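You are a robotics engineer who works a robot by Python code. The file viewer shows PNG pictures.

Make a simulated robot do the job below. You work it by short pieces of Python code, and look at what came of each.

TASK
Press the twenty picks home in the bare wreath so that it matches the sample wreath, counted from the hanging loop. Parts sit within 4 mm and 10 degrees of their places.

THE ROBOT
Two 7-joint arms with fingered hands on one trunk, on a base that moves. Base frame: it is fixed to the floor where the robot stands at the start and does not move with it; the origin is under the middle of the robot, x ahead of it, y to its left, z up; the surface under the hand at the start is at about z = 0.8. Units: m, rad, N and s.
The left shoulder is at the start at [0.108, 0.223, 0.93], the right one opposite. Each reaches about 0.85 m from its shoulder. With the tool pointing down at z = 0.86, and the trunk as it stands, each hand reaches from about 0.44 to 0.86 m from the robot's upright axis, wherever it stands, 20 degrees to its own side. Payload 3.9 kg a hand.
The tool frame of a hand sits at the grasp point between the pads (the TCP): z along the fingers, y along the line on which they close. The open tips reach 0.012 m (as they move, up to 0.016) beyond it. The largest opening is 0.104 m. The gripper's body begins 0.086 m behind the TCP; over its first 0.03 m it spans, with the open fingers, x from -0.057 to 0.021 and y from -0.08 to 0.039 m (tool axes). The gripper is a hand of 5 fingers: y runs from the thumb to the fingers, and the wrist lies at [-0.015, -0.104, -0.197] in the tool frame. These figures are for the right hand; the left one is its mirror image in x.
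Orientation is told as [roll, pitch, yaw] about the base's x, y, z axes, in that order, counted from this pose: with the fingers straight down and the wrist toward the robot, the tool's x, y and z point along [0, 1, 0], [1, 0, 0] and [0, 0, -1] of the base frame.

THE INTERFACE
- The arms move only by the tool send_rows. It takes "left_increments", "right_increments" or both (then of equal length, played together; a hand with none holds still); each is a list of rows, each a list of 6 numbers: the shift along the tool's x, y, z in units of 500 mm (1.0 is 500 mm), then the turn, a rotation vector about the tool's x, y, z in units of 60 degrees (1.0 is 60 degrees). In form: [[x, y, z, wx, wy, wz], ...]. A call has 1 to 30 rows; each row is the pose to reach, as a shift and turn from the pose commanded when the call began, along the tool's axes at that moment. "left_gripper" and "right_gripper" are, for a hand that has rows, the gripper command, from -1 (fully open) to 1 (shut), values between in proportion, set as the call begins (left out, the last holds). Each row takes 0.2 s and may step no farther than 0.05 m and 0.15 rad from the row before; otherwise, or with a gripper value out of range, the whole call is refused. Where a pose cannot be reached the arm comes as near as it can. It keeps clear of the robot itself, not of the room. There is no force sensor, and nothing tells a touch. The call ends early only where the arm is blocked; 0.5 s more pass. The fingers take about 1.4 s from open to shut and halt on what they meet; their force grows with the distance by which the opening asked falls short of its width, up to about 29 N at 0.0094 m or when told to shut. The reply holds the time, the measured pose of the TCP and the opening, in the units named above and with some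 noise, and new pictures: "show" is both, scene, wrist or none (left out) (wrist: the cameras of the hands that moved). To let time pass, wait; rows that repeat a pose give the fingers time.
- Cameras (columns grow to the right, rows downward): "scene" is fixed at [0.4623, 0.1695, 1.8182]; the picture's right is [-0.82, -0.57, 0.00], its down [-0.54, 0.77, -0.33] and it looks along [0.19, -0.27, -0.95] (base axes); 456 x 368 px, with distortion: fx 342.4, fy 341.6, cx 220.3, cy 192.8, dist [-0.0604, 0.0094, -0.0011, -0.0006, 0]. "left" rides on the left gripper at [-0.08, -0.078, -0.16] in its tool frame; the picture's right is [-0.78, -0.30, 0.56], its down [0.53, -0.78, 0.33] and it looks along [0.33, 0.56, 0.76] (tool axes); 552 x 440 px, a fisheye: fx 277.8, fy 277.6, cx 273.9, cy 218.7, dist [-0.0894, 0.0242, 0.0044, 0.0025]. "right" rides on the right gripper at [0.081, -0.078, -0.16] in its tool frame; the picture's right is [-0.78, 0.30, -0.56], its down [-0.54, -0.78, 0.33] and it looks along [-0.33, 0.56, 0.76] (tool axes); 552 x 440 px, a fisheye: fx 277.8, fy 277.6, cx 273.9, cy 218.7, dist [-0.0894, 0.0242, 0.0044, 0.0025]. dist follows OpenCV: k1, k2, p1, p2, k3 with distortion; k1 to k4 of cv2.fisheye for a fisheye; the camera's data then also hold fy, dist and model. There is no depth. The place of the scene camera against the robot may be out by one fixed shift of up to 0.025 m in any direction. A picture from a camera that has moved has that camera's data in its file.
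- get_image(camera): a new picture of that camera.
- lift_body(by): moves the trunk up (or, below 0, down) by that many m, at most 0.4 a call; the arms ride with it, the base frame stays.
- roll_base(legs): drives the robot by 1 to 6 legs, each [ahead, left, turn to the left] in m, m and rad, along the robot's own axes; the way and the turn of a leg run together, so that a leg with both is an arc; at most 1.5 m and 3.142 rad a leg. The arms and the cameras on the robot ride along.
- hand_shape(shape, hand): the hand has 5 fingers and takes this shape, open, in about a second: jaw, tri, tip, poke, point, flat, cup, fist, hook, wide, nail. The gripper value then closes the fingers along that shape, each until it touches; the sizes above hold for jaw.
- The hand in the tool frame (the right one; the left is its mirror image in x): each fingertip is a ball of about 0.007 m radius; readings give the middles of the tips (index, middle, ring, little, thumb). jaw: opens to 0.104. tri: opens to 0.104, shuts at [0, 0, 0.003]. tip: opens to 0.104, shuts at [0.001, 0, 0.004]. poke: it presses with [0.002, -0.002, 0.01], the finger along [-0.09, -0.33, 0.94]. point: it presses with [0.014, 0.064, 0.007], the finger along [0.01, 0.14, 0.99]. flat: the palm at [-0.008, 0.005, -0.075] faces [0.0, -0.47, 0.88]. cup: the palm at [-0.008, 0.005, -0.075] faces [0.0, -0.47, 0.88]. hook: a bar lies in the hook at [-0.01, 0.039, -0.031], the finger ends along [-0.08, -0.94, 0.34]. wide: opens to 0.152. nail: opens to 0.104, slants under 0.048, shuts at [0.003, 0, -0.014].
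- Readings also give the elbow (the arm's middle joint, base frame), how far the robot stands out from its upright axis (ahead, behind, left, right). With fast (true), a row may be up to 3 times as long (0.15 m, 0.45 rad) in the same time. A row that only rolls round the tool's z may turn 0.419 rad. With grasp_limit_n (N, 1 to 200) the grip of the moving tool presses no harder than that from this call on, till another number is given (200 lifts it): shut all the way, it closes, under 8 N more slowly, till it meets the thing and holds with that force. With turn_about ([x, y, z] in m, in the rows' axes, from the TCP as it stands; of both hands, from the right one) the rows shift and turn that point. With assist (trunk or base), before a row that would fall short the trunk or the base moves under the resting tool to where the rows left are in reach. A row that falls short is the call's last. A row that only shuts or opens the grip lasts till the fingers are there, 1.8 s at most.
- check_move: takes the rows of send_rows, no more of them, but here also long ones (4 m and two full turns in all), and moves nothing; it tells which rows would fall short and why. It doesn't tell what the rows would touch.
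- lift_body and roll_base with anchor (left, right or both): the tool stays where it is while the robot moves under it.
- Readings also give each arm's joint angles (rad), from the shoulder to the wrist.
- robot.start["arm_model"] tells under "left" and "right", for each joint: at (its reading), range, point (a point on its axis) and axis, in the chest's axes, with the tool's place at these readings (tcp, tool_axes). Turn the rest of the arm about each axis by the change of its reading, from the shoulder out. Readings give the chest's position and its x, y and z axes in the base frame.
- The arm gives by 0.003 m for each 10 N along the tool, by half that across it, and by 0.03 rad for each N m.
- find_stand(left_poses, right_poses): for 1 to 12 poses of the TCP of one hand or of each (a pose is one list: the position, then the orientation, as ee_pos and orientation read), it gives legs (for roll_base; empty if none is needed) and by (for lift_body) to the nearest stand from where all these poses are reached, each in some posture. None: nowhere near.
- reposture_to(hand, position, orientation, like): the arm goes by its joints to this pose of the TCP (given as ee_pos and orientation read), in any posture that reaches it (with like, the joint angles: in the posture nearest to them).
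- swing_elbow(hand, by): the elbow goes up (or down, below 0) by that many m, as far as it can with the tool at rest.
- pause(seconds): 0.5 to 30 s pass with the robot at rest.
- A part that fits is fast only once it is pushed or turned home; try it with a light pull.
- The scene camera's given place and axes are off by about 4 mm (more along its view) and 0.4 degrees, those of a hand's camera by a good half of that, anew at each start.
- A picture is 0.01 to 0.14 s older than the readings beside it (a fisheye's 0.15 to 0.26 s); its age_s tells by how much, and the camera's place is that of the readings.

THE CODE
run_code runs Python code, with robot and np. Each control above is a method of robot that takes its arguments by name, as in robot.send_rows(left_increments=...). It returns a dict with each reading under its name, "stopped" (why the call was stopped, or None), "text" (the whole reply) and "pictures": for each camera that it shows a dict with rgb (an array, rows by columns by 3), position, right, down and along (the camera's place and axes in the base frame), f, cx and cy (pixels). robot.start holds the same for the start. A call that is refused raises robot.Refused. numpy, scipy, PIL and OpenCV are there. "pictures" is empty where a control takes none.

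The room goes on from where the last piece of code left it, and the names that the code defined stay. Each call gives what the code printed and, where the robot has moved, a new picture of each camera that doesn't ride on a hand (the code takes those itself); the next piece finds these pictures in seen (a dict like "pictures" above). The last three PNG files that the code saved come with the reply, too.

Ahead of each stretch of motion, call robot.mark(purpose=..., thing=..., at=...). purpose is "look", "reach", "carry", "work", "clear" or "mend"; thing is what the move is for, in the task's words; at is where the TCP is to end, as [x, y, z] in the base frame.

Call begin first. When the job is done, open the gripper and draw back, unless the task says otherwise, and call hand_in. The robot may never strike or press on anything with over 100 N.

Request:
begin()

```text
The code runs in /workdir/runs/start0.
time_s: 0.0
left_ee_pos: [0.6111, 0.0501, 1.0878]
left_orientation: [0.002, 0.001, 0.001]
left_grip_width: 0.1035
left_shape: jaw
left_fingertips: [[-0.0066, 0.0582, 0.0025], [0.011, 0.0599, 0.0043], [0.0273, 0.0602, 0.0001], [0.0427, 0.0576, -0.018], [0.0002, -0.0589, 0.002]]
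left_joint angles: [2.306, 0.115, -0.857, 1.108, 0.979, -2.014, 0.757]
left_elbow: [0.4053, 0.2467, 1.0647]
right_ee_pos: [0.367, -0.3293, 1.0702]
right_orientation: [0.002, 0.003, 0.0]
right_grip_width: 0.1039
right_shape: jaw
right_fingertips: [[0.0066, 0.0583, 0.0036], [-0.011, 0.0591, 0.0032], [-0.0279, 0.0589, -0.0001], [-0.0438, 0.0563, -0.0184], [-0.0002, -0.058, 0.0015]]
right_joint angles: [0.764, 2.162, 0.475, 1.936, 2.171, -1.529, 0.564]
right_elbow: [0.0495, -0.4897, 1.1113]
trunk travel left (down, up): [-0.075, 0.316]
robot x, y, heading: [0.0006, -0.0008, 0.004]
stands out: [0.688, 0.452, 0.324, 0.572]
chest position: [0.0725, -0.0021, 0.9421]
chest axes: [[0.9377, 0.0005, -0.3475], [0.0, 1.0, 0.0015], [0.3475, -0.0014, 0.9377]]
at 0 s; pictures: scene
```

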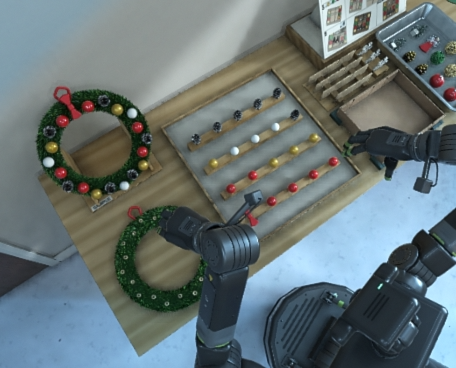

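```python
import cv2, json
from PIL import Image
print(robot.start.keys())
print(robot.start.get('text'))
print(json.dumps(robot.start['arm_model'],default=lambda o:o.tolist()))
P={}
for c in ['scene','left','right']:
    r=robot.get_image(camera=c)
    p=r['pictures'][c];P[c]=p
    print(c,{k:v for k,v in p.items() if k!='rgb'})
    im=Image.fromarray(p['rgb']); s=3 if c=='scene' else 2
    im.resize((im.width*s,im.height*s),Image.LANCZOS).save(f'{c}0.png')
print([a for a in dir(robot) if not a.startswith('_')])
```

```text
dict_keys(['stopped', 'text', 'time_s', 'left_ee_pos', 'left_orientation', 'left_grip_width', 'left_shape', 'left_fingertips', 'left_joint angles', 'left_elbow', 'right_ee_pos', 'right_orientation', 'right_grip_width', 'right_shape', 'right_fingertips', 'right_joint angles', 'right_elbow', 'trunk travel left (down, up)', 'robot x, y, heading', 'stands out', 'chest position', 'chest axes', 'pictures', 'arm_model'])
time_s: 0.0
left_ee_pos: [0.6111, 0.0501, 1.0878]
left_orientation: [0.002, 0.001, 0.001]
left_grip_width: 0.1035
left_shape: jaw
left_fingertips: [[-0.0066, 0.0582, 0.0025], [0.011, 0.0599, 0.0043], [0.0273, 0.0602, 0.0001], [0.0427, 0.0576, -0.018], [0.0002, -0.0589, 0.002]]
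left_joint angles: [2.306, 0.115, -0.857, 1.108, 0.979, -2.014, 0.757]
left_elbow: [0.4053, 0.2467, 1.0647]
right_ee_pos: [0.367, -0.3293, 1.0702]
right_orientation: [0.002, 0.003, 0.0]
right_grip_width: 0.1039
right_shape: jaw
right_fingertips: [[0.0066, 0.0583, 0.0036], [-0.011, 0.0591, 0.0032], [-0.0279, 0.0589, -0.0001], [-0.0438, 0.0563, -0.0184], [-0.0002, -0.058, 0.0015]]
right_joint angles: [0.764, 2.162, 0.475, 1.936, 2.171, -1.529, 0.564]
right_elbow: [0.0495, -0.4897, 1.1113]
trunk travel left (down, up): [-0.075, 0.316]
robot x, y, heading: [0.0006, -0.0008, 0.004]
stands out: [0.688, 0.452, 0.324, 0.572]
chest position: [0.0725, -0.0021, 0.9421]
chest axes: [[0.9377, 0.0005, -0.3475], [0.0, 1.0, 0.0015], [0.3475, -0.0014, 0.9377]]
{"left": {"at": [2.30541, 0.11484, -0.85765, 1.10741, 0.97843, -2.01341, 0.75817], "range": [[-1.15192, 2.96706], [-0.40143, 2.56563], [-2.56563, 2.56563], [0.03491, 2.51327], [-2.86234, 2.86234], [-2.00713, 2.00713], [-3.00197, 3.00197]], "point": [[0.0378, 0.1549, -0.0002], [0.0378, 0.2244, -0.0002], [0.1101, 0.2358, 0.0654], [0.2713, 0.2472, 0.2293], [0.2871, 0.196, 0.3123], [0.2855, 0.0685, 0.4737], [0.3319, 0.0685, 0.4441]], "axis": [[-0.0005, -1.0, 0.0014], [-0.6721, 0.0014, 0.7405], [-0.7357, -0.1152, -0.6675], [0.5635, -0.6509, -0.5087], [0.0075, 0.6198, -0.7848], [-0.3707, -0.7271, -0.5778], [-0.8424, 0.0014, 0.5388]], "slides": [false, false, false, false, false, false, false], "tcp": [0.4522, 0.0532, 0.3252], "tool_axes": [[0.0003, 1.0, -0.002], [0.9373, 0.0004, 0.3486], [0.3486, -0.002, -0.9373]]}, "right": {"at": [0.76428, 2.16264, 0.47508, 1.93609, 2.17136, -1.52804, 0.56426], "range": [[-1.15192, 2.96706], [-0.40143, 2.56563], [-2.56563, 2.56563], [0.03491, 2.51327], [-2.86234, 2.86234], [-2.00713, 2.00713], [-3.00197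, 3.00197]], "point": [[0.0376, -0.1521, 0.0003], [0.0376, -0.2217, 0.0004], [-0.0005, -0.3032, 0.04], [-0.0818, -0.4882, 0.1502], [-0.0389, -0.45, 0.2306], [0.0621, -0.3399, 0.3719], [0.1084, -0.3399, 0.3423]], "axis": [[-0.0005, -1.0, 0.0014], [-0.7203, -0.0006, -0.6937], [-0.3874, -0.8292, 0.403], [-0.8412, 0.4968, 0.2136], [0.4908, 0.5355, 0.6872], [0.2881, -0.8442, 0.4521], [0.8425, -0.0011, -0.5387]], "slides": [false, false, false, false, false, false, false], "tcp": [0.2287, -0.3252, 0.2234], "tool_axes": [[0.0001, 1.0, -0.0019], [0.9373, 0.0006, 0.3486], [0.3486, -0.0018, -0.9373]]}}
scene {'position': array([0.4623, 0.1695, 1.8182]), 'right': array([-0.8182, -0.575 ,  0.    ]), 'down': array([-0.5436,  0.7735, -0.3259]), 'along': array([ 0.1874, -0.2667, -0.9454]), 'f': 342.4, 'cx': 220.3, 'cy': 192.8, 'fy': 341.6, 'dist': array([-0.0604,  0.0094, -0.0011, -0.0006,  0.    ]), 'model': 'radial', 'age_s': 0.085}
left {'position': array([ 0.5339, -0.0325,  1.2491]), 'right': array([-0.2958, -0.7764, -0.5565]), 'down': array([-0.7781,  0.5337, -0.3311]), 'along': array([ 0.5541,  0.3351, -0.7621]), 'f': 277.8, 'cx': 273.9, 'cy': 218.7, 'fy': 277.6, 'dist': array([-0.0894,  0.0242,  0.0044,  0.0025]), 'model': 'fisheye', 'age_s': 0.249}
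right {'position': array([ 0.2906, -0.2482,  1.2286]), 'right': array([ 0.2987, -0.7768,  0.5544]), 'down': array([-0.7764, -0.5356, -0.3323]), 'along': array([ 0.555 , -0.3311, -0.7631]), 'f': 277.8, 'cx': 273.9, 'cy': 218.7, 'fy': 277.6, 'dist': array([-0.0894,  0.0242,  0.0044,  0.0025]), 'model': 'fisheye', 'age_s': 0.155}
['Refused', 'start']
at 0 s; pictures: scene0.png, left0.png, right0.png
```

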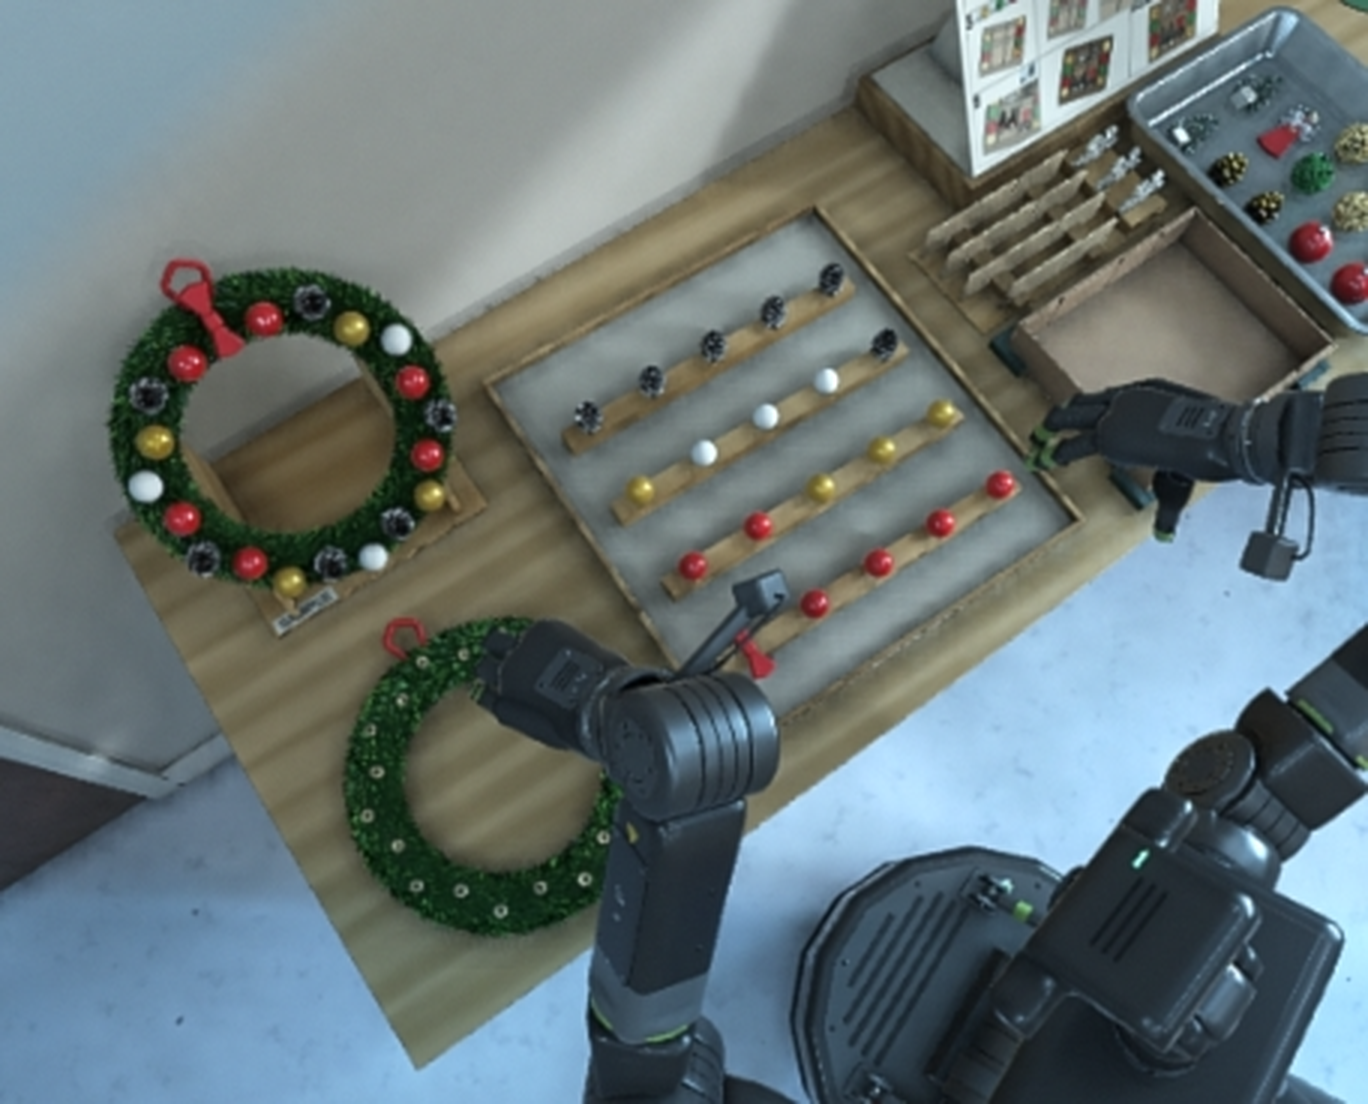

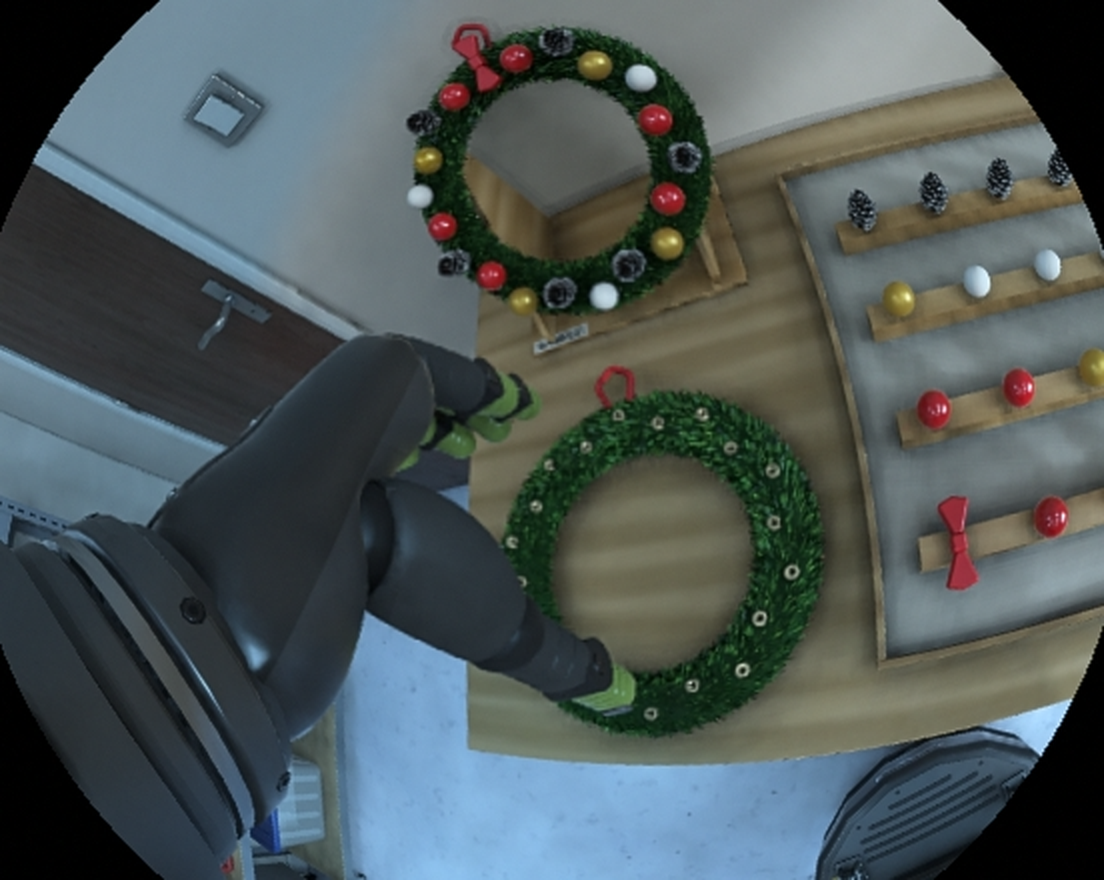

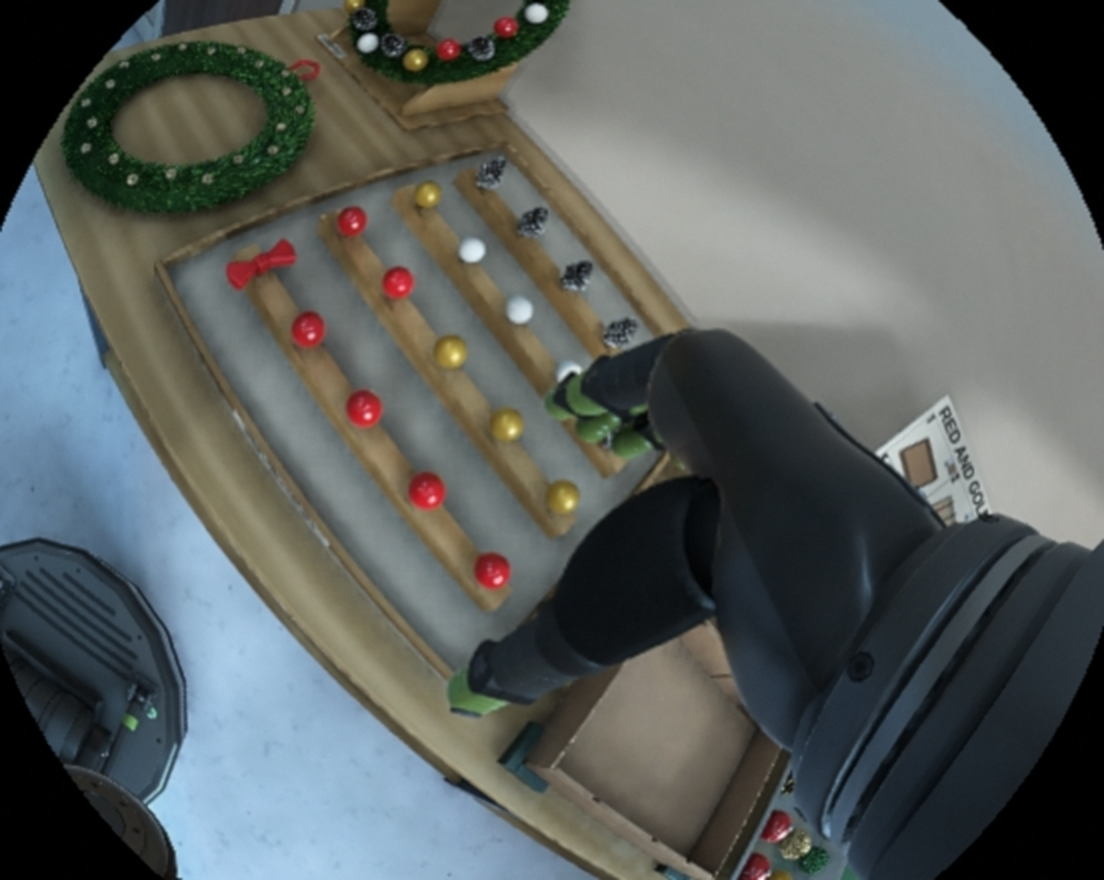

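```python
import numpy as np, cv2, pickle
from PIL import Image, ImageDraw
from scipy.spatial.transform import Rotation as Rot
def grab(c,n=4):
    ps=[robot.get_image(camera=c)['pictures'][c] for _ in range(n)]
    p=dict(ps[-1]); p['rgb']=np.mean([q['rgb'].astype(float) for q in ps],0).round().astype(np.uint8)
    for k in ['position','right','down','along']:
        p[k]=np.mean([q[k] for q in ps],0)
    return p
def Rm(p):
    M=np.array([p['right'],p['down'],p['along']]).T
    u,s,vt=np.linalg.svd(M); return u@vt
def K(p): return np.array([[p['f'],0,p['cx']],[0,p['fy'],p['cy']],[0,0,1.]])
def proj(p,X):
    X=np.atleast_2d(np.array(X,float)); c=(X-p['position'])@Rm(p)
    if p['model']=='fisheye':
        r=np.hypot(c[:,0],c[:,1]); th=np.arctan2(r,c[:,2]); d=p['dist']
        td=th*(1+d[0]*th**2+d[1]*th**4+d[2]*th**6+d[3]*th**8); s=td/np.maximum(r,1e-12)
        return np.c_[p['f']*s*c[:,0]+p['cx'],p['fy']*s*c[:,1]+p['cy']]
    return cv2.projectPoints(c,np.zeros(3),np.zeros(3),K(p),np.array(p['dist']))[0][:,0]
def ray(p,uv):
    uv=np.atleast_2d(np.array(uv,float))
    if p['model']=='fisheye':
        x=(uv[:,0]-p['cx'])/p['f'];y=(uv[:,1]-p['cy'])/p['fy'];td=np.hypot(x,y);th=td.copy();d=p['dist']
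        for _ in range(15):
            f=th*(1+d[0]*th**2+d[1]*th**4+d[2]*th**6+d[3]*th**8)-td
            th-=f/(1+3*d[0]*th**2+5*d[1]*th**4+7*d[2]*th**6+9*d[3]*th**8)
        s=np.sin(th)/np.maximum(td,1e-12); c=np.c_[x*s,y*s,np.cos(th)]
    else:
        n=cv2.undistortPoints(uv[:,None],K(p),np.array(p['dist']))[:,0]; c=np.c_[n,np.ones(len(n))]; c/=np.linalg.norm(c,axis=1)[:,None]
    return c@Rm(p).T
def onz(p,uv,z):
    d=ray(p,uv); t=(z-p['position'][2])/d[:,2]; return p['position']+d*t[:,None]
def tri(obs):
    A=np.zeros((3,3));b=np.zeros(3)
    for p,uv in obs:
        d=ray(p,uv)[0];M=np.eye(3)-np.outer(d,d);A+=M;b+=M@p['position']
    X=np.linalg.solve(A,b)
    return X,[np.round(proj(p,X)[0]-uv,1) for p,uv in obs]
def crop(p,x0,y0,x1,y1,s,name,pts=None,grid=20,gamma=1.0):
    a=p['rgb'] if isinstance(p,dict) else p
    if gamma!=1: a=(255*(a/255.)**gamma).astype(np.uint8)
    im=Image.fromarray(a).crop((x0,y0,x1,y1)).resize(((x1-x0)*s,(y1-y0)*s),Image.BICUBIC)
    d=ImageDraw.Draw(im)
    if grid:
        for x in range((x0//grid+1)*grid,x1,grid):
            d.line([((x-x0+.5)*s,0),((x-x0+.5)*s,8)],fill='yellow'); d.text(((x-x0+.5)*s+2,8),str(x),fill='yellow')
        for y in range((y0//grid+1)*grid,y1,grid):
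            d.line([(0,(y-y0+.5)*s),(8,(y-y0+.5)*s)],fill='yellow'); d.text((10,(y-y0+.5)*s-4),str(y),fill='yellow')
    if pts is not None:
        for i,(u,v) in enumerate(pts):
            a_,b_=(u-x0+.5)*s,(v-y0+.5)*s
            d.line([(a_-4,b_),(a_+4,b_)],fill='cyan');d.line([(a_,b_-4),(a_,b_+4)],fill='cyan');d.text((a_+6,b_+4),str(i),fill='cyan')
    if name: im.save(name)
    return im
P0={c:grab(c,6) for c in ['scene','left','right']}
pickle.dump(P0,open('P0.pkl','wb'))
crop(P0['left'],190,0,380,180,6,'a.png')
crop(P0['left'],240,170,430,380,6,'b.png')
crop(P0['right'],20,0,200,120,7,'c.png')
```

```text
at 0 s; pictures: a.png, b.png, c.png
```

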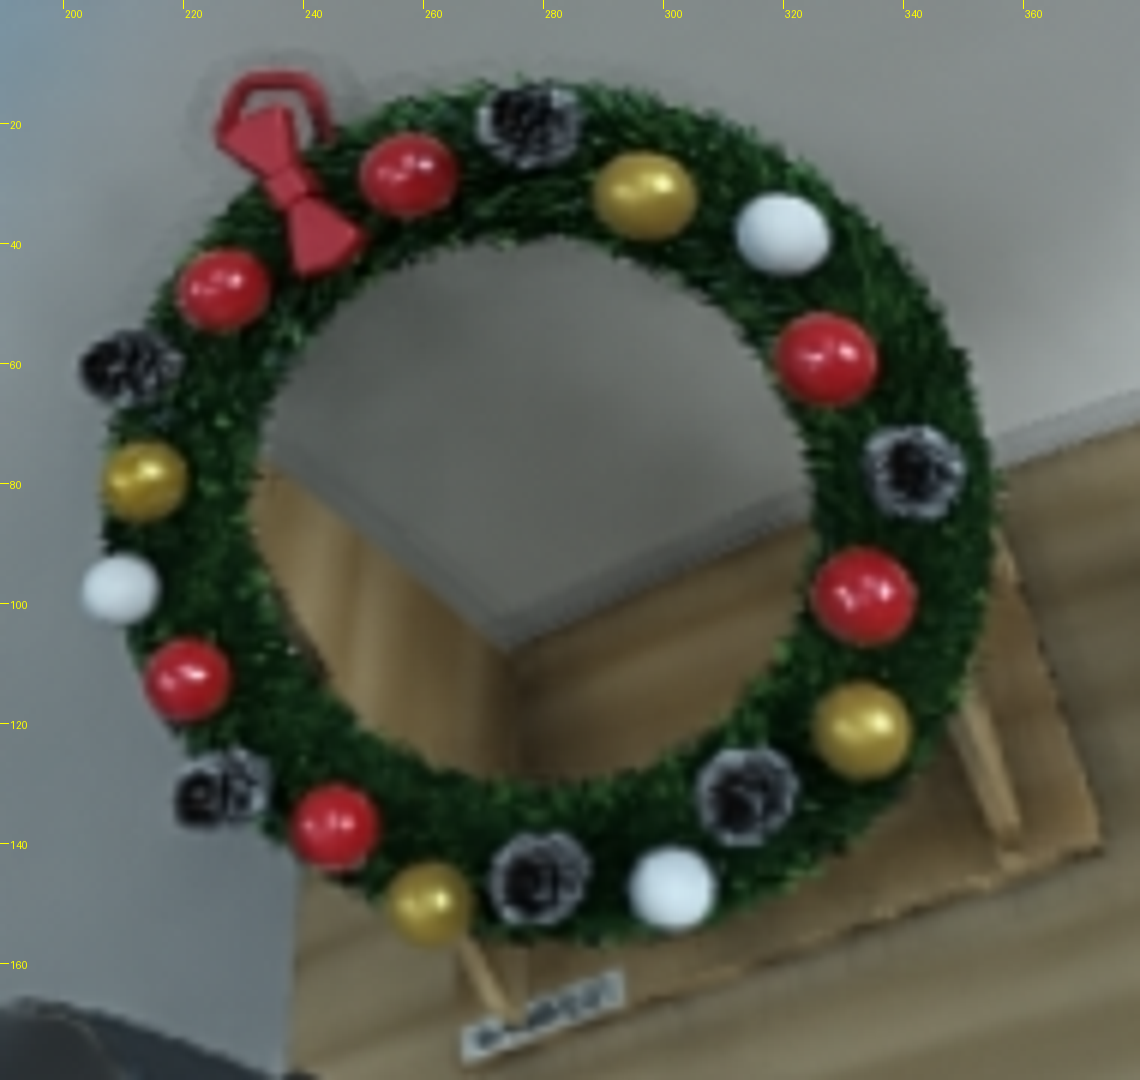

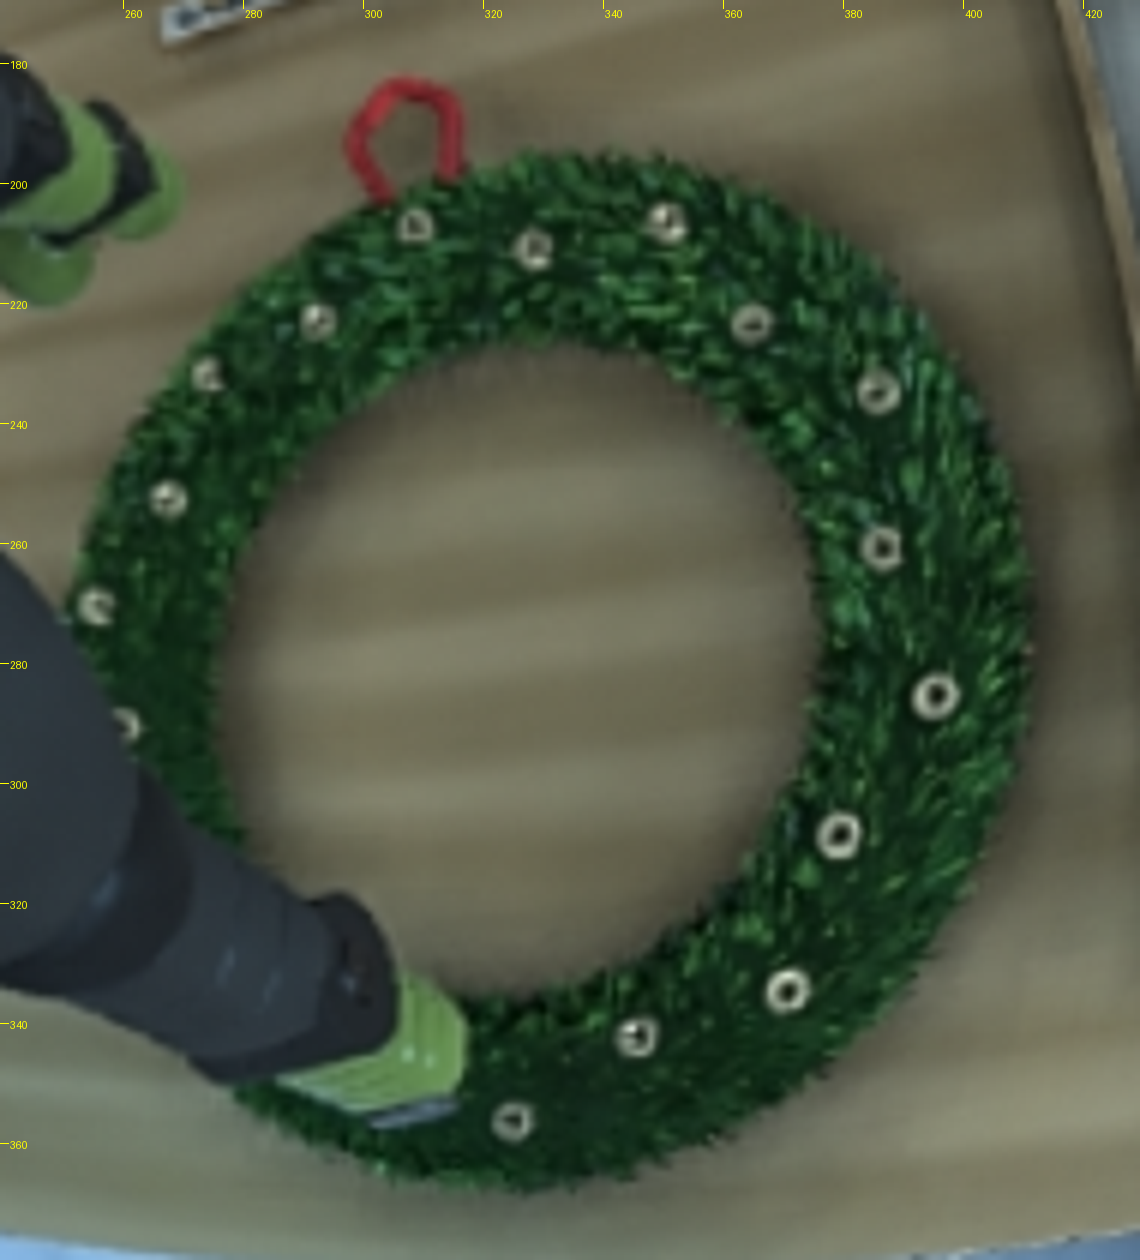

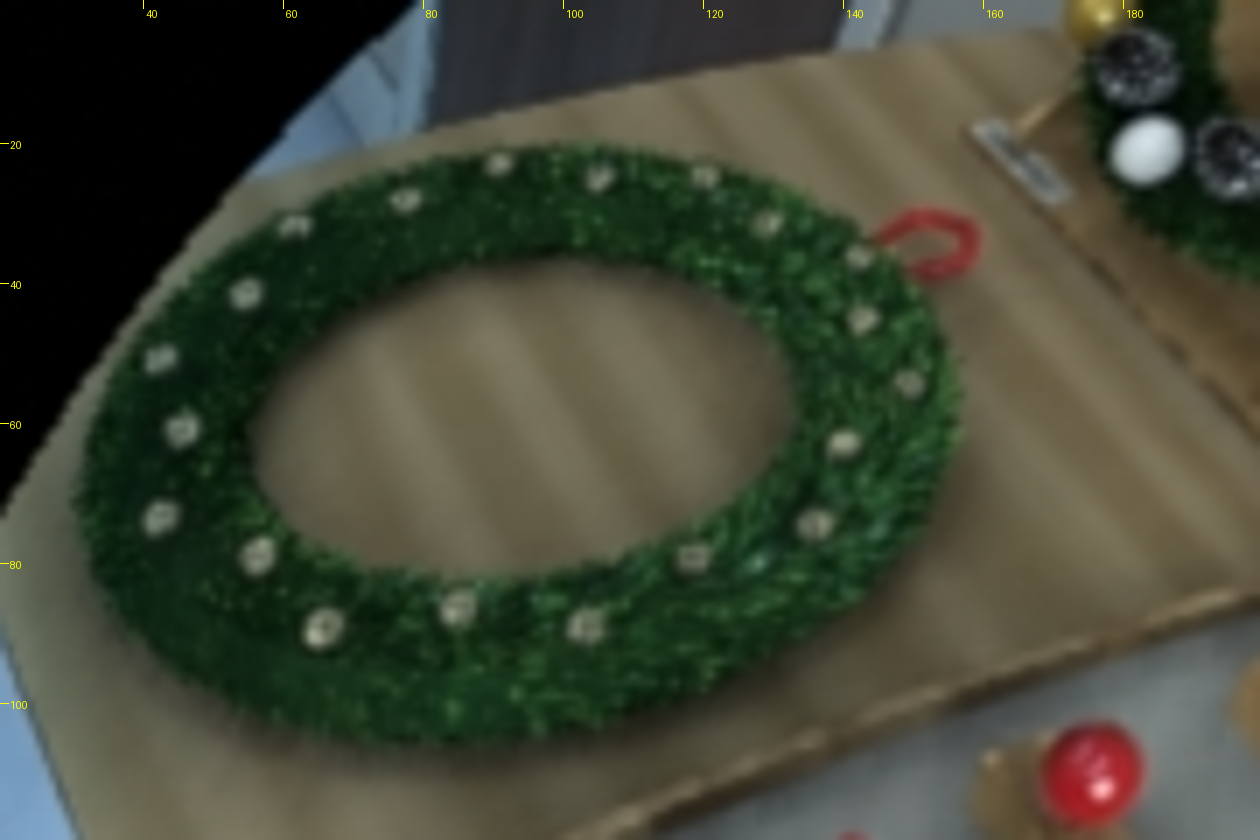

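```python
crop(P0['left'],400,50,552,320,5,'a.png')
crop(P0['right'],100,60,340,320,5,'b.png')
crop(P0['scene'],170,70,360,250,7,'c.png')
```

```text
at 0 s; pictures: a.png, b.png, c.png
```

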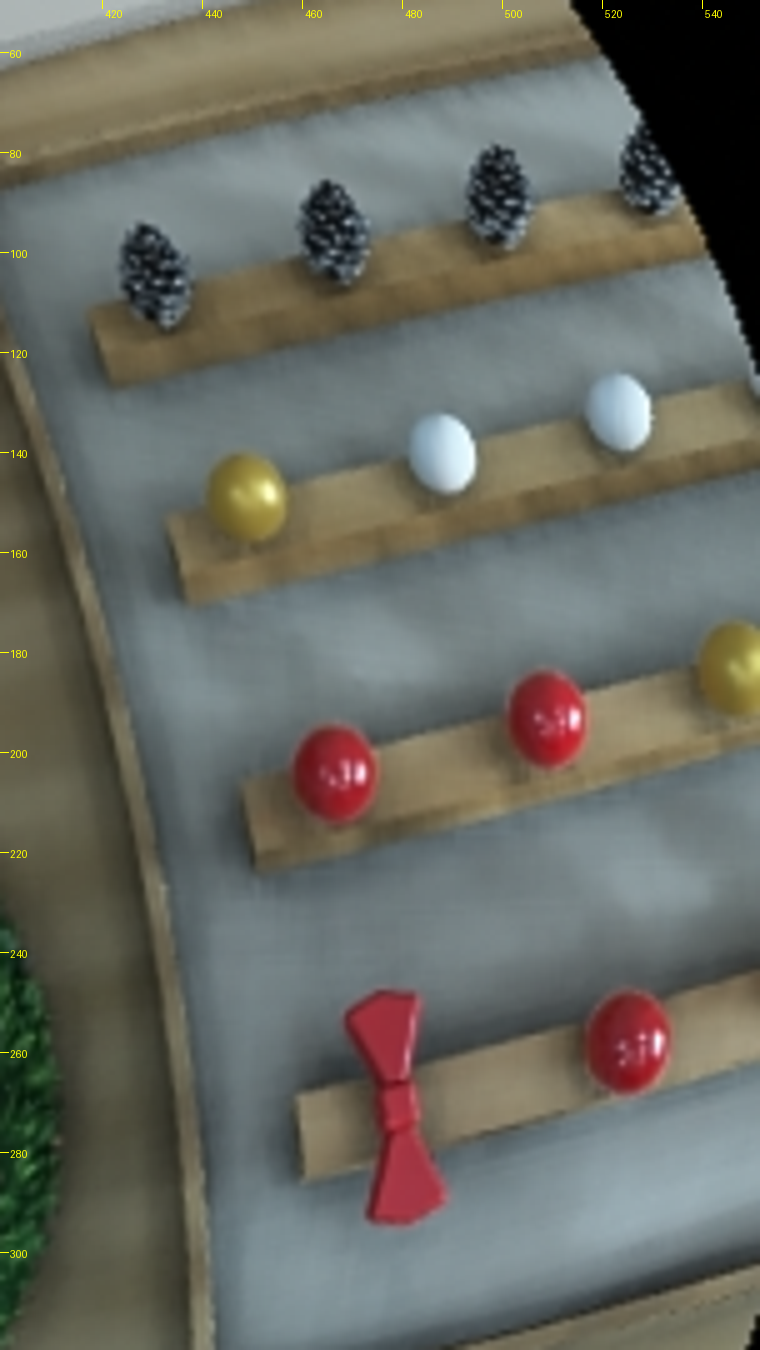

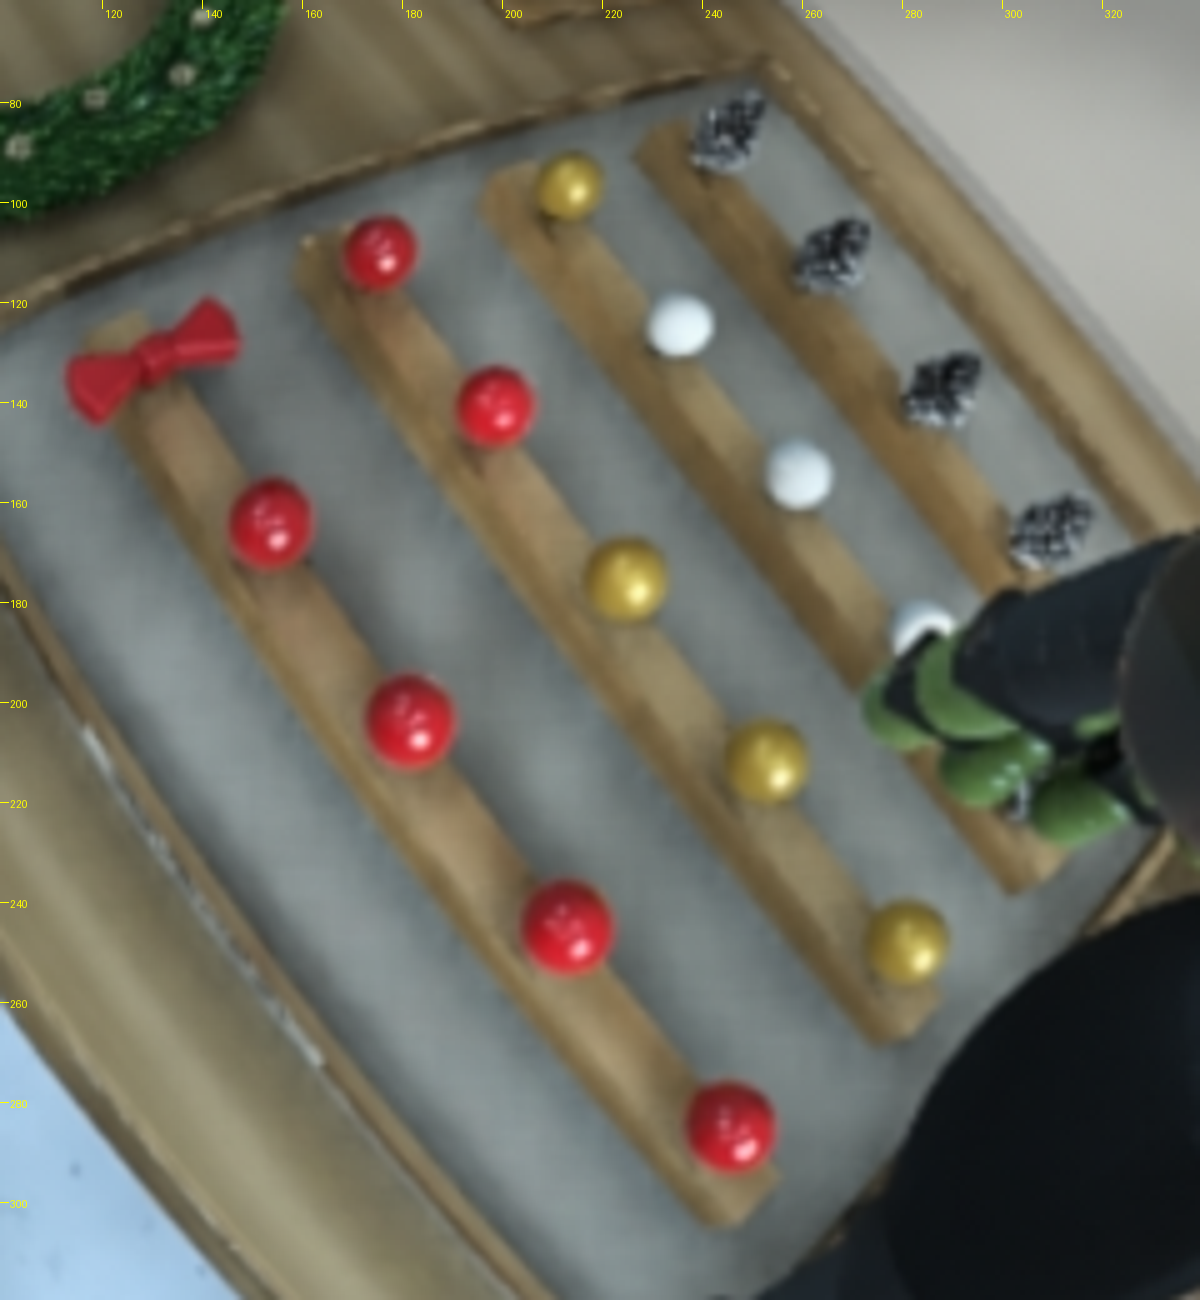

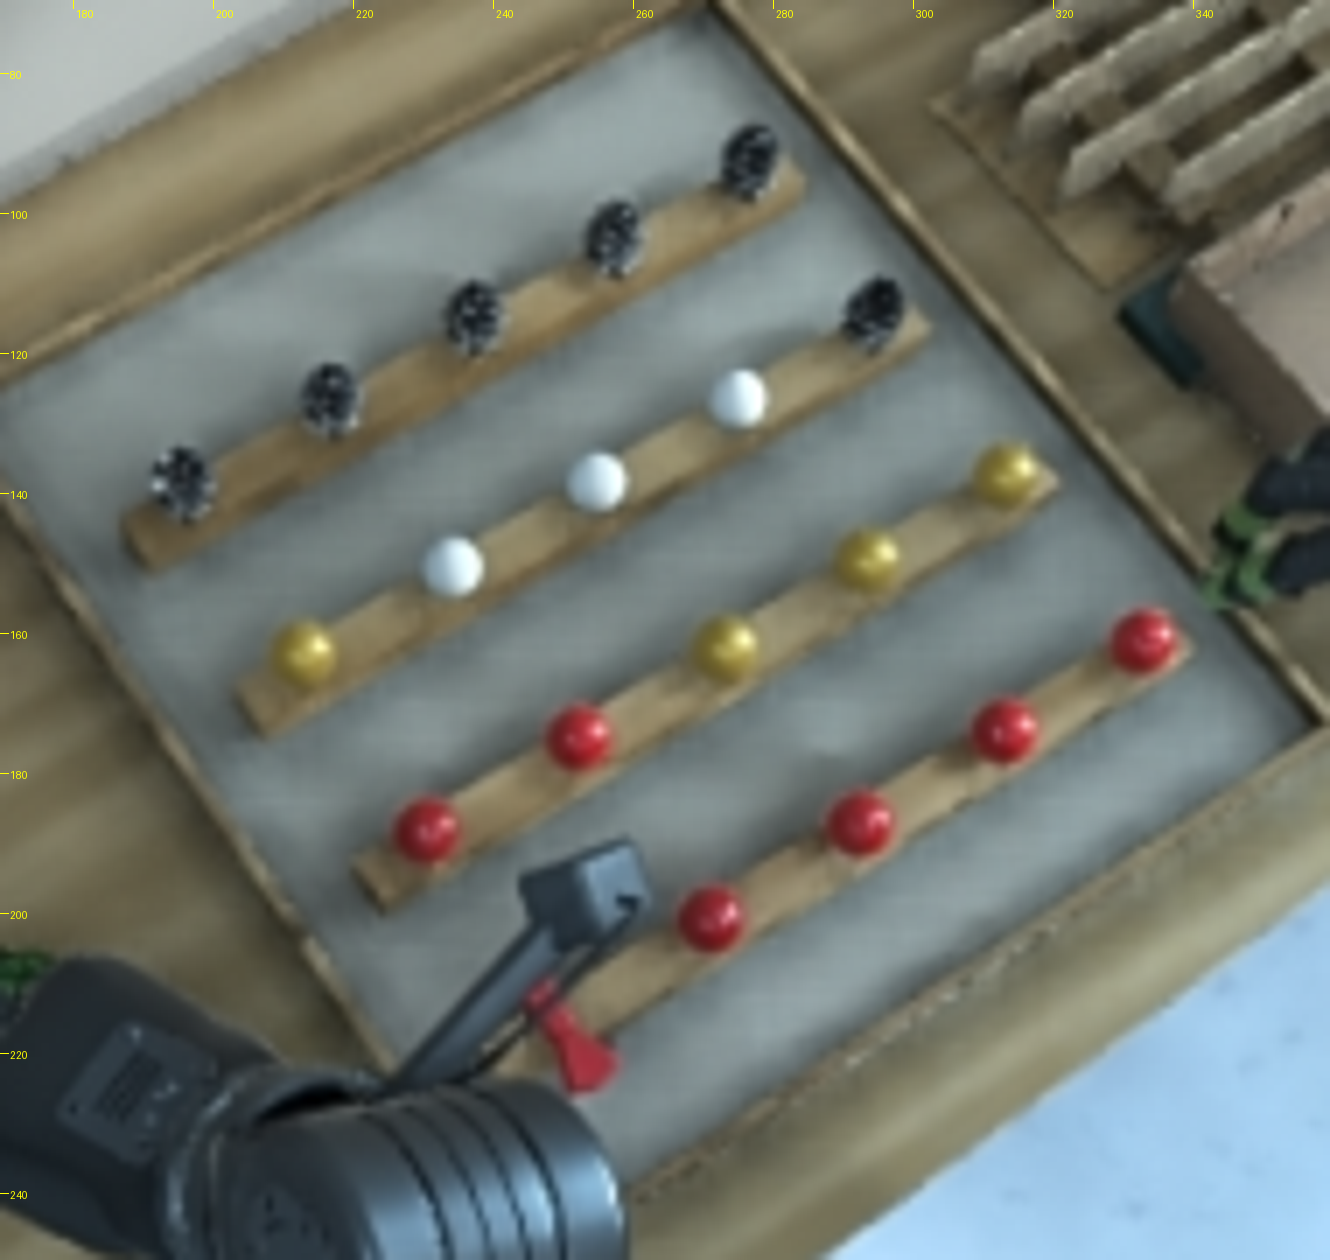

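```python
def cp(pts,x0,y0,s): return {k:np.array([x0+(u/s)-.5,y0+(v/s)-.5]) for k,(u,v) in pts.items()}
Lp=cp({(0,0):(398,1107),(0,1):(629,1042),(1,0):(335,773),(1,1):(548,719),(2,0):(247,497),(2,1):(442,454),(2,2):(619,412),(3,0):(155,274),(3,1):(334,233),(3,2):(498,197)},400,50,5)
Rp=cp({(0,0):(153,360),(0,1):(271,523),(0,2):(410,722),(0,3):(568,927),(0,4):(731,1127),(1,0):(381,253),(1,1):(496,406),(1,2):(626,579),(1,3):(767,762),(1,4):(908,941),(2,0):(570,186),(2,1):(680,325),(2,2):(799,475),(3,0):(727,134),(3,1):(832,256),(3,2):(941,390),(3,3):(1051,532)},100,60,5)
Sp=cp({(0,1):(711,918),(0,2):(860,823),(0,3):(1005,731),(0,4):(1143,640),(1,0):(427,830),(1,1):(579,738),(1,2):(726,648),(1,3):(868,561),(1,4):(1005,475),(2,0):(304,653),(2,1):(454,567),(2,2):(597,482),(2,3):(738,398),(2,4):(873,314),(3,0):(183,483),(3,1):(331,399),(3,2):(474,317),(3,3):(615,238),(3,4):(749,162)},170,70,7)
Ls=cp({0:(414,225),1:(534,248),2:(666,222),3:(752,324),4:(877,391),5:(881,548),6:(935,695),7:(839,835),8:(788,990),9:(637,1037),10:(513,1121),16:(96,606),17:(168,498),18:(207,374),19:(317,320)},240,170,6)
Rs=cp({0:(860,256),1:(862,319),2:(908,383),3:(843,442),4:(815,524),5:(693,557),6:(586,626),7:(458,609),8:(323,628),9:(257,555),10:(160,517),11:(182,429),12:(160,358),13:(246,293),14:(295,224),15:(406,199),16:(498,163),17:(599,178),18:(705,176),19:(767,222)},20,0,7)
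Ss=cp({0:(423,662),1:(463,654),7:(603,837),8:(585,879),9:(540,887),10:(501,911),11:(461,891),12:(416,886),13:(398,846),14:(367,816),15:(377,772),16:(370,731),17:(401,700)},0,0,3)
np.set_printoptions(precision=4,suppress=True,linewidth=160)
for name,A,B,C in [('pick',Lp,Rp,Sp),('sock',Ls,Rs,Ss)]:
  for k in sorted(set(A)|set(B)|set(C)):
    o=[(P0[c],D[k]) for c,D in [('left',A),('right',B),('scene',C)] if k in D]
    s=''
    if k in A and k in B: s=tri(o[:2])
    if len(o)>1: print(name,k,tri(o)[0],s)
```

```text
pick (0, 0) [ 0.5493 -0.116   0.8494] (array([ 0.5493, -0.116 ,  0.8494]), [array([-0.7,  2.6]), array([ 2.1, -0.3])])
pick (0, 1) [ 0.5199 -0.1837  0.849 ] (array([ 0.5198, -0.1891,  0.8563]), [array([-0.7,  2.6]), array([ 2.2, -0.5])])
pick (0, 2) [ 0.4913 -0.2552  0.8373] 
pick (0, 3) [ 0.4603 -0.3298  0.8396] 
pick (0, 4) [ 0.43   -0.4043  0.8412] 
pick (1, 0) [ 0.6426 -0.1469  0.8487] (array([ 0.6418, -0.1526,  0.8553]), [array([-0.4,  2.5]), array([ 1.9, -0.4])])
pick (1, 1) [ 0.6114 -0.2201  0.8517] (array([ 0.6116, -0.2259,  0.8563]), [array([-0.4,  2.6]), array([ 2.1, -0.5])])
pick (1, 2) [ 0.5827 -0.2913  0.8425] 
pick (1, 3) [ 0.552  -0.3655  0.8435] 
pick (1, 4) [ 0.5214 -0.438   0.8469] 
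pick (2, 0) [ 0.7334 -0.1836  0.8515] (array([ 0.7336, -0.1893,  0.8556]), [array([-0.2,  2.3]), array([ 1.8, -0.5])])
pick (2, 1) [ 0.7024 -0.2569  0.8515] (array([ 0.704 , -0.2631,  0.8536]), [array([-0.2,  2.1]), array([ 1.8, -0.5])])
pick (2, 2) [ 0.6721 -0.329   0.8535] (array([ 0.6743, -0.3363,  0.854 ]), [array([-0.2,  2.3]), array([ 2. , -0.6])])
pick (3, 0) [ 0.8242 -0.2196  0.8574] (array([ 0.8239, -0.2257,  0.8613]), [array([0. , 2.4]), array([ 1.9, -0.6])])
pick (3, 1) [ 0.7933 -0.2925  0.8588] (array([ 0.7947, -0.2992,  0.8607]), [array([0. , 2.2]), array([ 1.8, -0.6])])
pick (3, 2) [ 0.7634 -0.365   0.8597] (array([ 0.7666, -0.373 ,  0.8594]), [array([-0. ,  2.2]), array([ 1.9, -0.6])])
pick (3, 3) [ 0.7354 -0.4385  0.8507] 
sock 0 [0.8137 0.0878 0.824 ] (array([0.811 , 0.0794, 0.8326]), [array([-0.5,  1.9]), array([ 1.4, -0.2])])
sock 1 [0.785  0.0581 0.8223] (array([0.7799, 0.0493, 0.8333]), [array([-0.5,  2.1]), array([ 1.5, -0.2])])
sock 2 [0.7624 0.0111 0.834 ] (array([0.7624, 0.0111, 0.834 ]), [array([-0.5,  2.2]), array([ 1.6, -0.3])])
sock 3 [0.7205 0.004  0.8346] (array([0.7205, 0.004 , 0.8346]), [array([-0.6,  2.3]), array([ 1.6, -0.2])])
sock 4 [ 0.6845 -0.0168  0.8336] (array([ 0.6845, -0.0168,  0.8336]), [array([-0.6,  2.3]), array([ 1.7, -0.3])])
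sock 5 [0.6473 0.002  0.8329] (array([0.6473, 0.002 , 0.8329]), [array([-0.7,  2.2]), array([ 1.6, -0.2])])
sock 6 [0.6056 0.0067 0.8317] (array([0.6056, 0.0067, 0.8317]), [array([-0.8,  2.3]), array([ 1.7, -0.2])])
sock 7 [0.5901 0.0862 0.7809] (array([0.5861, 0.0442, 0.8306]), [array([-0.8,  2. ]), array([ 1.5, -0.1])])
sock 8 [0.5693 0.1291 0.7594] (array([0.5548, 0.0722, 0.831 ]), [array([-0.9,  1.9]), array([1.5, 0. ])])
sock 9 [0.5853 0.1737 0.7584] (array([0.561 , 0.1141, 0.8317]), [array([-0.9,  1.7]), array([1.3, 0.1])])
sock 10 [0.5855 0.222  0.7554] (array([0.5527, 0.156 , 0.8309]), [array([-0.9,  1.6]), array([1.3, 0.2])])
sock 11 [0.6382 0.2583 0.7647] 
sock 12 [0.6624 0.2849 0.7776] 
sock 13 [0.6934 0.2656 0.7994] 
sock 14 [0.7234 0.2632 0.82  ] 
sock 15 [0.7415 0.2241 0.8363] 
sock 16 [0.7575 0.202  0.8568] (array([0.7586, 0.23  , 0.8302]), [array([-0.7,  1.5]), array([1.2, 0.1])])
sock 17 [0.7628 0.16   0.8644] (array([0.778 , 0.1916, 0.8311]), [array([-0.7,  1.7]), array([1.3, 0. ])])
sock 18 [0.809  0.1633 0.8314] (array([0.809 , 0.1633, 0.8314]), [array([-0.6,  1.7]), array([ 1.3, -0.1])])
sock 19 [0.8025 0.1212 0.8318] (array([0.8025, 0.1212, 0.8318]), [array([-0.5,  1.9]), array([ 1.4, -0.1])])
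at 0 s; pictures: none, as the robot has not moved
```

```python
from scipy.optimize import least_squares
Ss=cp({0:(423,662),1:(463,654),9:(603,837),10:(585,879),11:(540,887),12:(501,911),13:(461,891),14:(416,886),15:(398,846),16:(367,816),17:(377,772),18:(370,731),19:(401,700)},0,0,3)
def adj(p,d):
    q=dict(p);R=Rm(p);R2=R@Rot.from_rotvec(d[3:6]).as_matrix()
    q['position']=p['position']+R@d[:3];q['right'],q['down'],q['along']=R2.T;return q
KIND={(0,0):'B',(0,1):'R',(0,2):'R',(0,3):'R',(0,4):'R',(1,0):'R',(1,1):'R',(1,2):'G',(1,3):'G',(1,4):'G',(2,0):'G',(2,1):'W',(2,2):'W',(2,3):'W',(2,4):'C',**{(3,j):'C' for j in range(5)}}
PAT='BRCGWRCRGCWCGRCRWGCR'
def sockpos(w,k):
    a=w[3]-k*np.pi/10; r=w[4] if k%2==0 else w[5]
    return np.array([w[0]+r*np.cos(a),w[1]+r*np.sin(a),w[2]])
def pickpos(t,k):
    u=np.array([np.cos(t[2]),np.sin(t[2])]);v=np.array([u[1],-u[0]])
    return np.r_[t[:2]+u*t[3]*k[0]+v*t[4]*k[1],t[5+'RGWCB'.index(KIND[k])]]
def res(x):
    cams={c:adj(P0[c],x[6*i:6*i+6]) for i,c in enumerate(['left','right','scene'])}
    w=x[18:24];t=x[24:];r=[]
    for c,D in [('left',Ls),('right',Rs),('scene',Ss)]:
        for k in D: r+=list((proj(cams[c],sockpos(w,k))[0]-D[k])/.3)
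    for c,D in [('left',Lp),('right',Rp),('scene',Sp)]:
        for k in D: r+=list((proj(cams[c],pickpos(t,k))[0]-D[k])/(.3 if KIND[k] in 'RGW' else .7))
    r+=list(x[:3]/.002)+list(x[3:6]/.004)+list(x[6:9]/.002)+list(x[9:12]/.004)+list(x[12:15]/.015)+list(x[15:18]/.007)
    return np.array(r)
x0=np.r_[np.zeros(18),.682,.118,.832,-.28,.135,.122,.549,-.116,-.38,.1,.08,[.855]*5]
S=least_squares(res,x0);x=S.x
print(x[:18].reshape(3,6),x[18:24],x[24:],np.sqrt(np.mean(S.fun**2)))
print(np.round(S.fun[:-18].reshape(-1,2)*.3,1).tolist())
W0=x[18:24].copy();T0=x[24:].copy()
C0={c:adj(P0[c],x[6*i:6*i+6]) for i,c in enumerate(['left','right','scene'])}
for uv in [(416,1068),(116,535),(1083,520),(820,207),(487,381),(745,833),(1180,500)]:
    print(uv,onz(C0['scene'],np.array(uv)/3-.33,.8)[0])
print('base front',onz(C0['scene'],np.array([(792,1020),(830,910),(900,860),(970,848),(1060,875)])/3,.15))
crop(P0['right'],0,100,400,440,3,'a.png',gamma=.7)
crop(P0['left'],100,300,552,440,3,'b.png',gamma=.7)
```

```text
[[-0.0001  0.0025  0.0011 -0.0035  0.0001  0.0035]
 [ 0.0024 -0.0007 -0.     -0.0018  0.0018 -0.001 ]
 [ 0.0058 -0.0172  0.0003  0.0009  0.0022  0.0023]] [ 0.6804  0.1173  0.8323 -0.2866  0.1341  0.1201] [ 0.5489 -0.1154 -0.3835  0.0992  0.0793  0.8547  0.8541  0.8524  0.8578  0.8484] 0.4278551689273812
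[[0.1, 0.4], [-0.1, -0.0], [0.1, -0.1], [0.0, -0.1], [-0.0, -0.0], [0.1, -0.0], [0.1, 0.1], [0.0, -0.1], [-0.2, 0.0], [-0.0, -0.2], [0.0, -0.0], [-0.0, -0.1], [-0.1, 0.2], [0.0, 0.0], [0.0, 0.1], [-0.2, 0.0], [0.1, -0.0], [0.1, 0.2], [0.1, 0.4], [0.1, 0.2], [-0.0, 0.1], [0.1, -0.1], [0.1, -0.4], [-0.0, -0.3], [0.0, 0.1], [0.0, 0.0], [-0.1, -0.0], [-0.1, 0.0], [-0.1, -0.1], [-0.1, 0.3], [-0.1, 0.3], [0.1, -0.1], [-0.1, -0.1], [0.0, -0.1], [-0.0, -0.1], [-0.4, -0.1], [0.3, 0.1], [0.1, 0.0], [-0.0, 0.1], [0.1, 0.2], [-0.2, 0.1], [-0.1, -0.1], [0.1, 0.1], [-0.1, -0.1], [-0.0, -0.1], [-0.2, 0.0], [0.2, -0.3], [0.5, -0.1], [-0.1, 0.0], [-0.1, 0.0], [0.1, 0.0], [-0.1, -0.0], [0.2, 0.0], [0.1, -0.2], [0.0, -0.0], [0.0, 0.1], [-0.0, 0.0], [0.1, 0.1], [0.0, -0.0], [-0.0, 0.1], [0.0, -0.2], [-0.1, 0.1], [0.0, -0.1], [-0.0, -0.1], [0.1, 0.0], [0.1, 0.1], [0.0, -0.1], [-0.0, 0.2], [0.0, 0.0], [-0.2, -0.1], [-0.1, 0.0], [0.1, 0.1], [0.1, 0.0], [0.1, 0.0], [0.1, -0.0], [0.2, 0.1], [0.1, 0.0], [-0.1, -0.1], [0.0, 0.1], [0.1, 0.1], [-0.0, -0.1], [-0.1, -0.1], [-0.0, -0.2], [0.1, -0.0], [-0.1, 0.2], [-0.3, 0.1], [-0.0, -0.0], [-0.1, 0.1], [0.2, -0.1], [0.1, -0.0], [0.0, -0.0], [0.1, 0.0], [-0.0, 0.0], [0.0, -0.0]]
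(416, 1068) [0.5807 0.3819 0.8   ]
(116, 535) [1.1839 0.1602 0.8   ]
(1083, 520) [ 0.3319 -0.4567  0.8   ]
(820, 207) [ 0.7859 -0.6427  0.8   ]
(487, 381) [ 0.9675 -0.22    0.8   ]
(745, 833) [0.4517 0.0306 0.8   ]
(1180, 500) [ 0.2533 -0.5411  0.8   ]
base front [[ 0.2259  0.1462  0.15  ]
 [ 0.2649 -0.0234  0.15  ]
 [ 0.2138 -0.1515  0.15  ]
 [ 0.1305 -0.2312  0.15  ]
 [-0.0102 -0.2761  0.15  ]]
at 0 s; pictures: a.png, b.png
```

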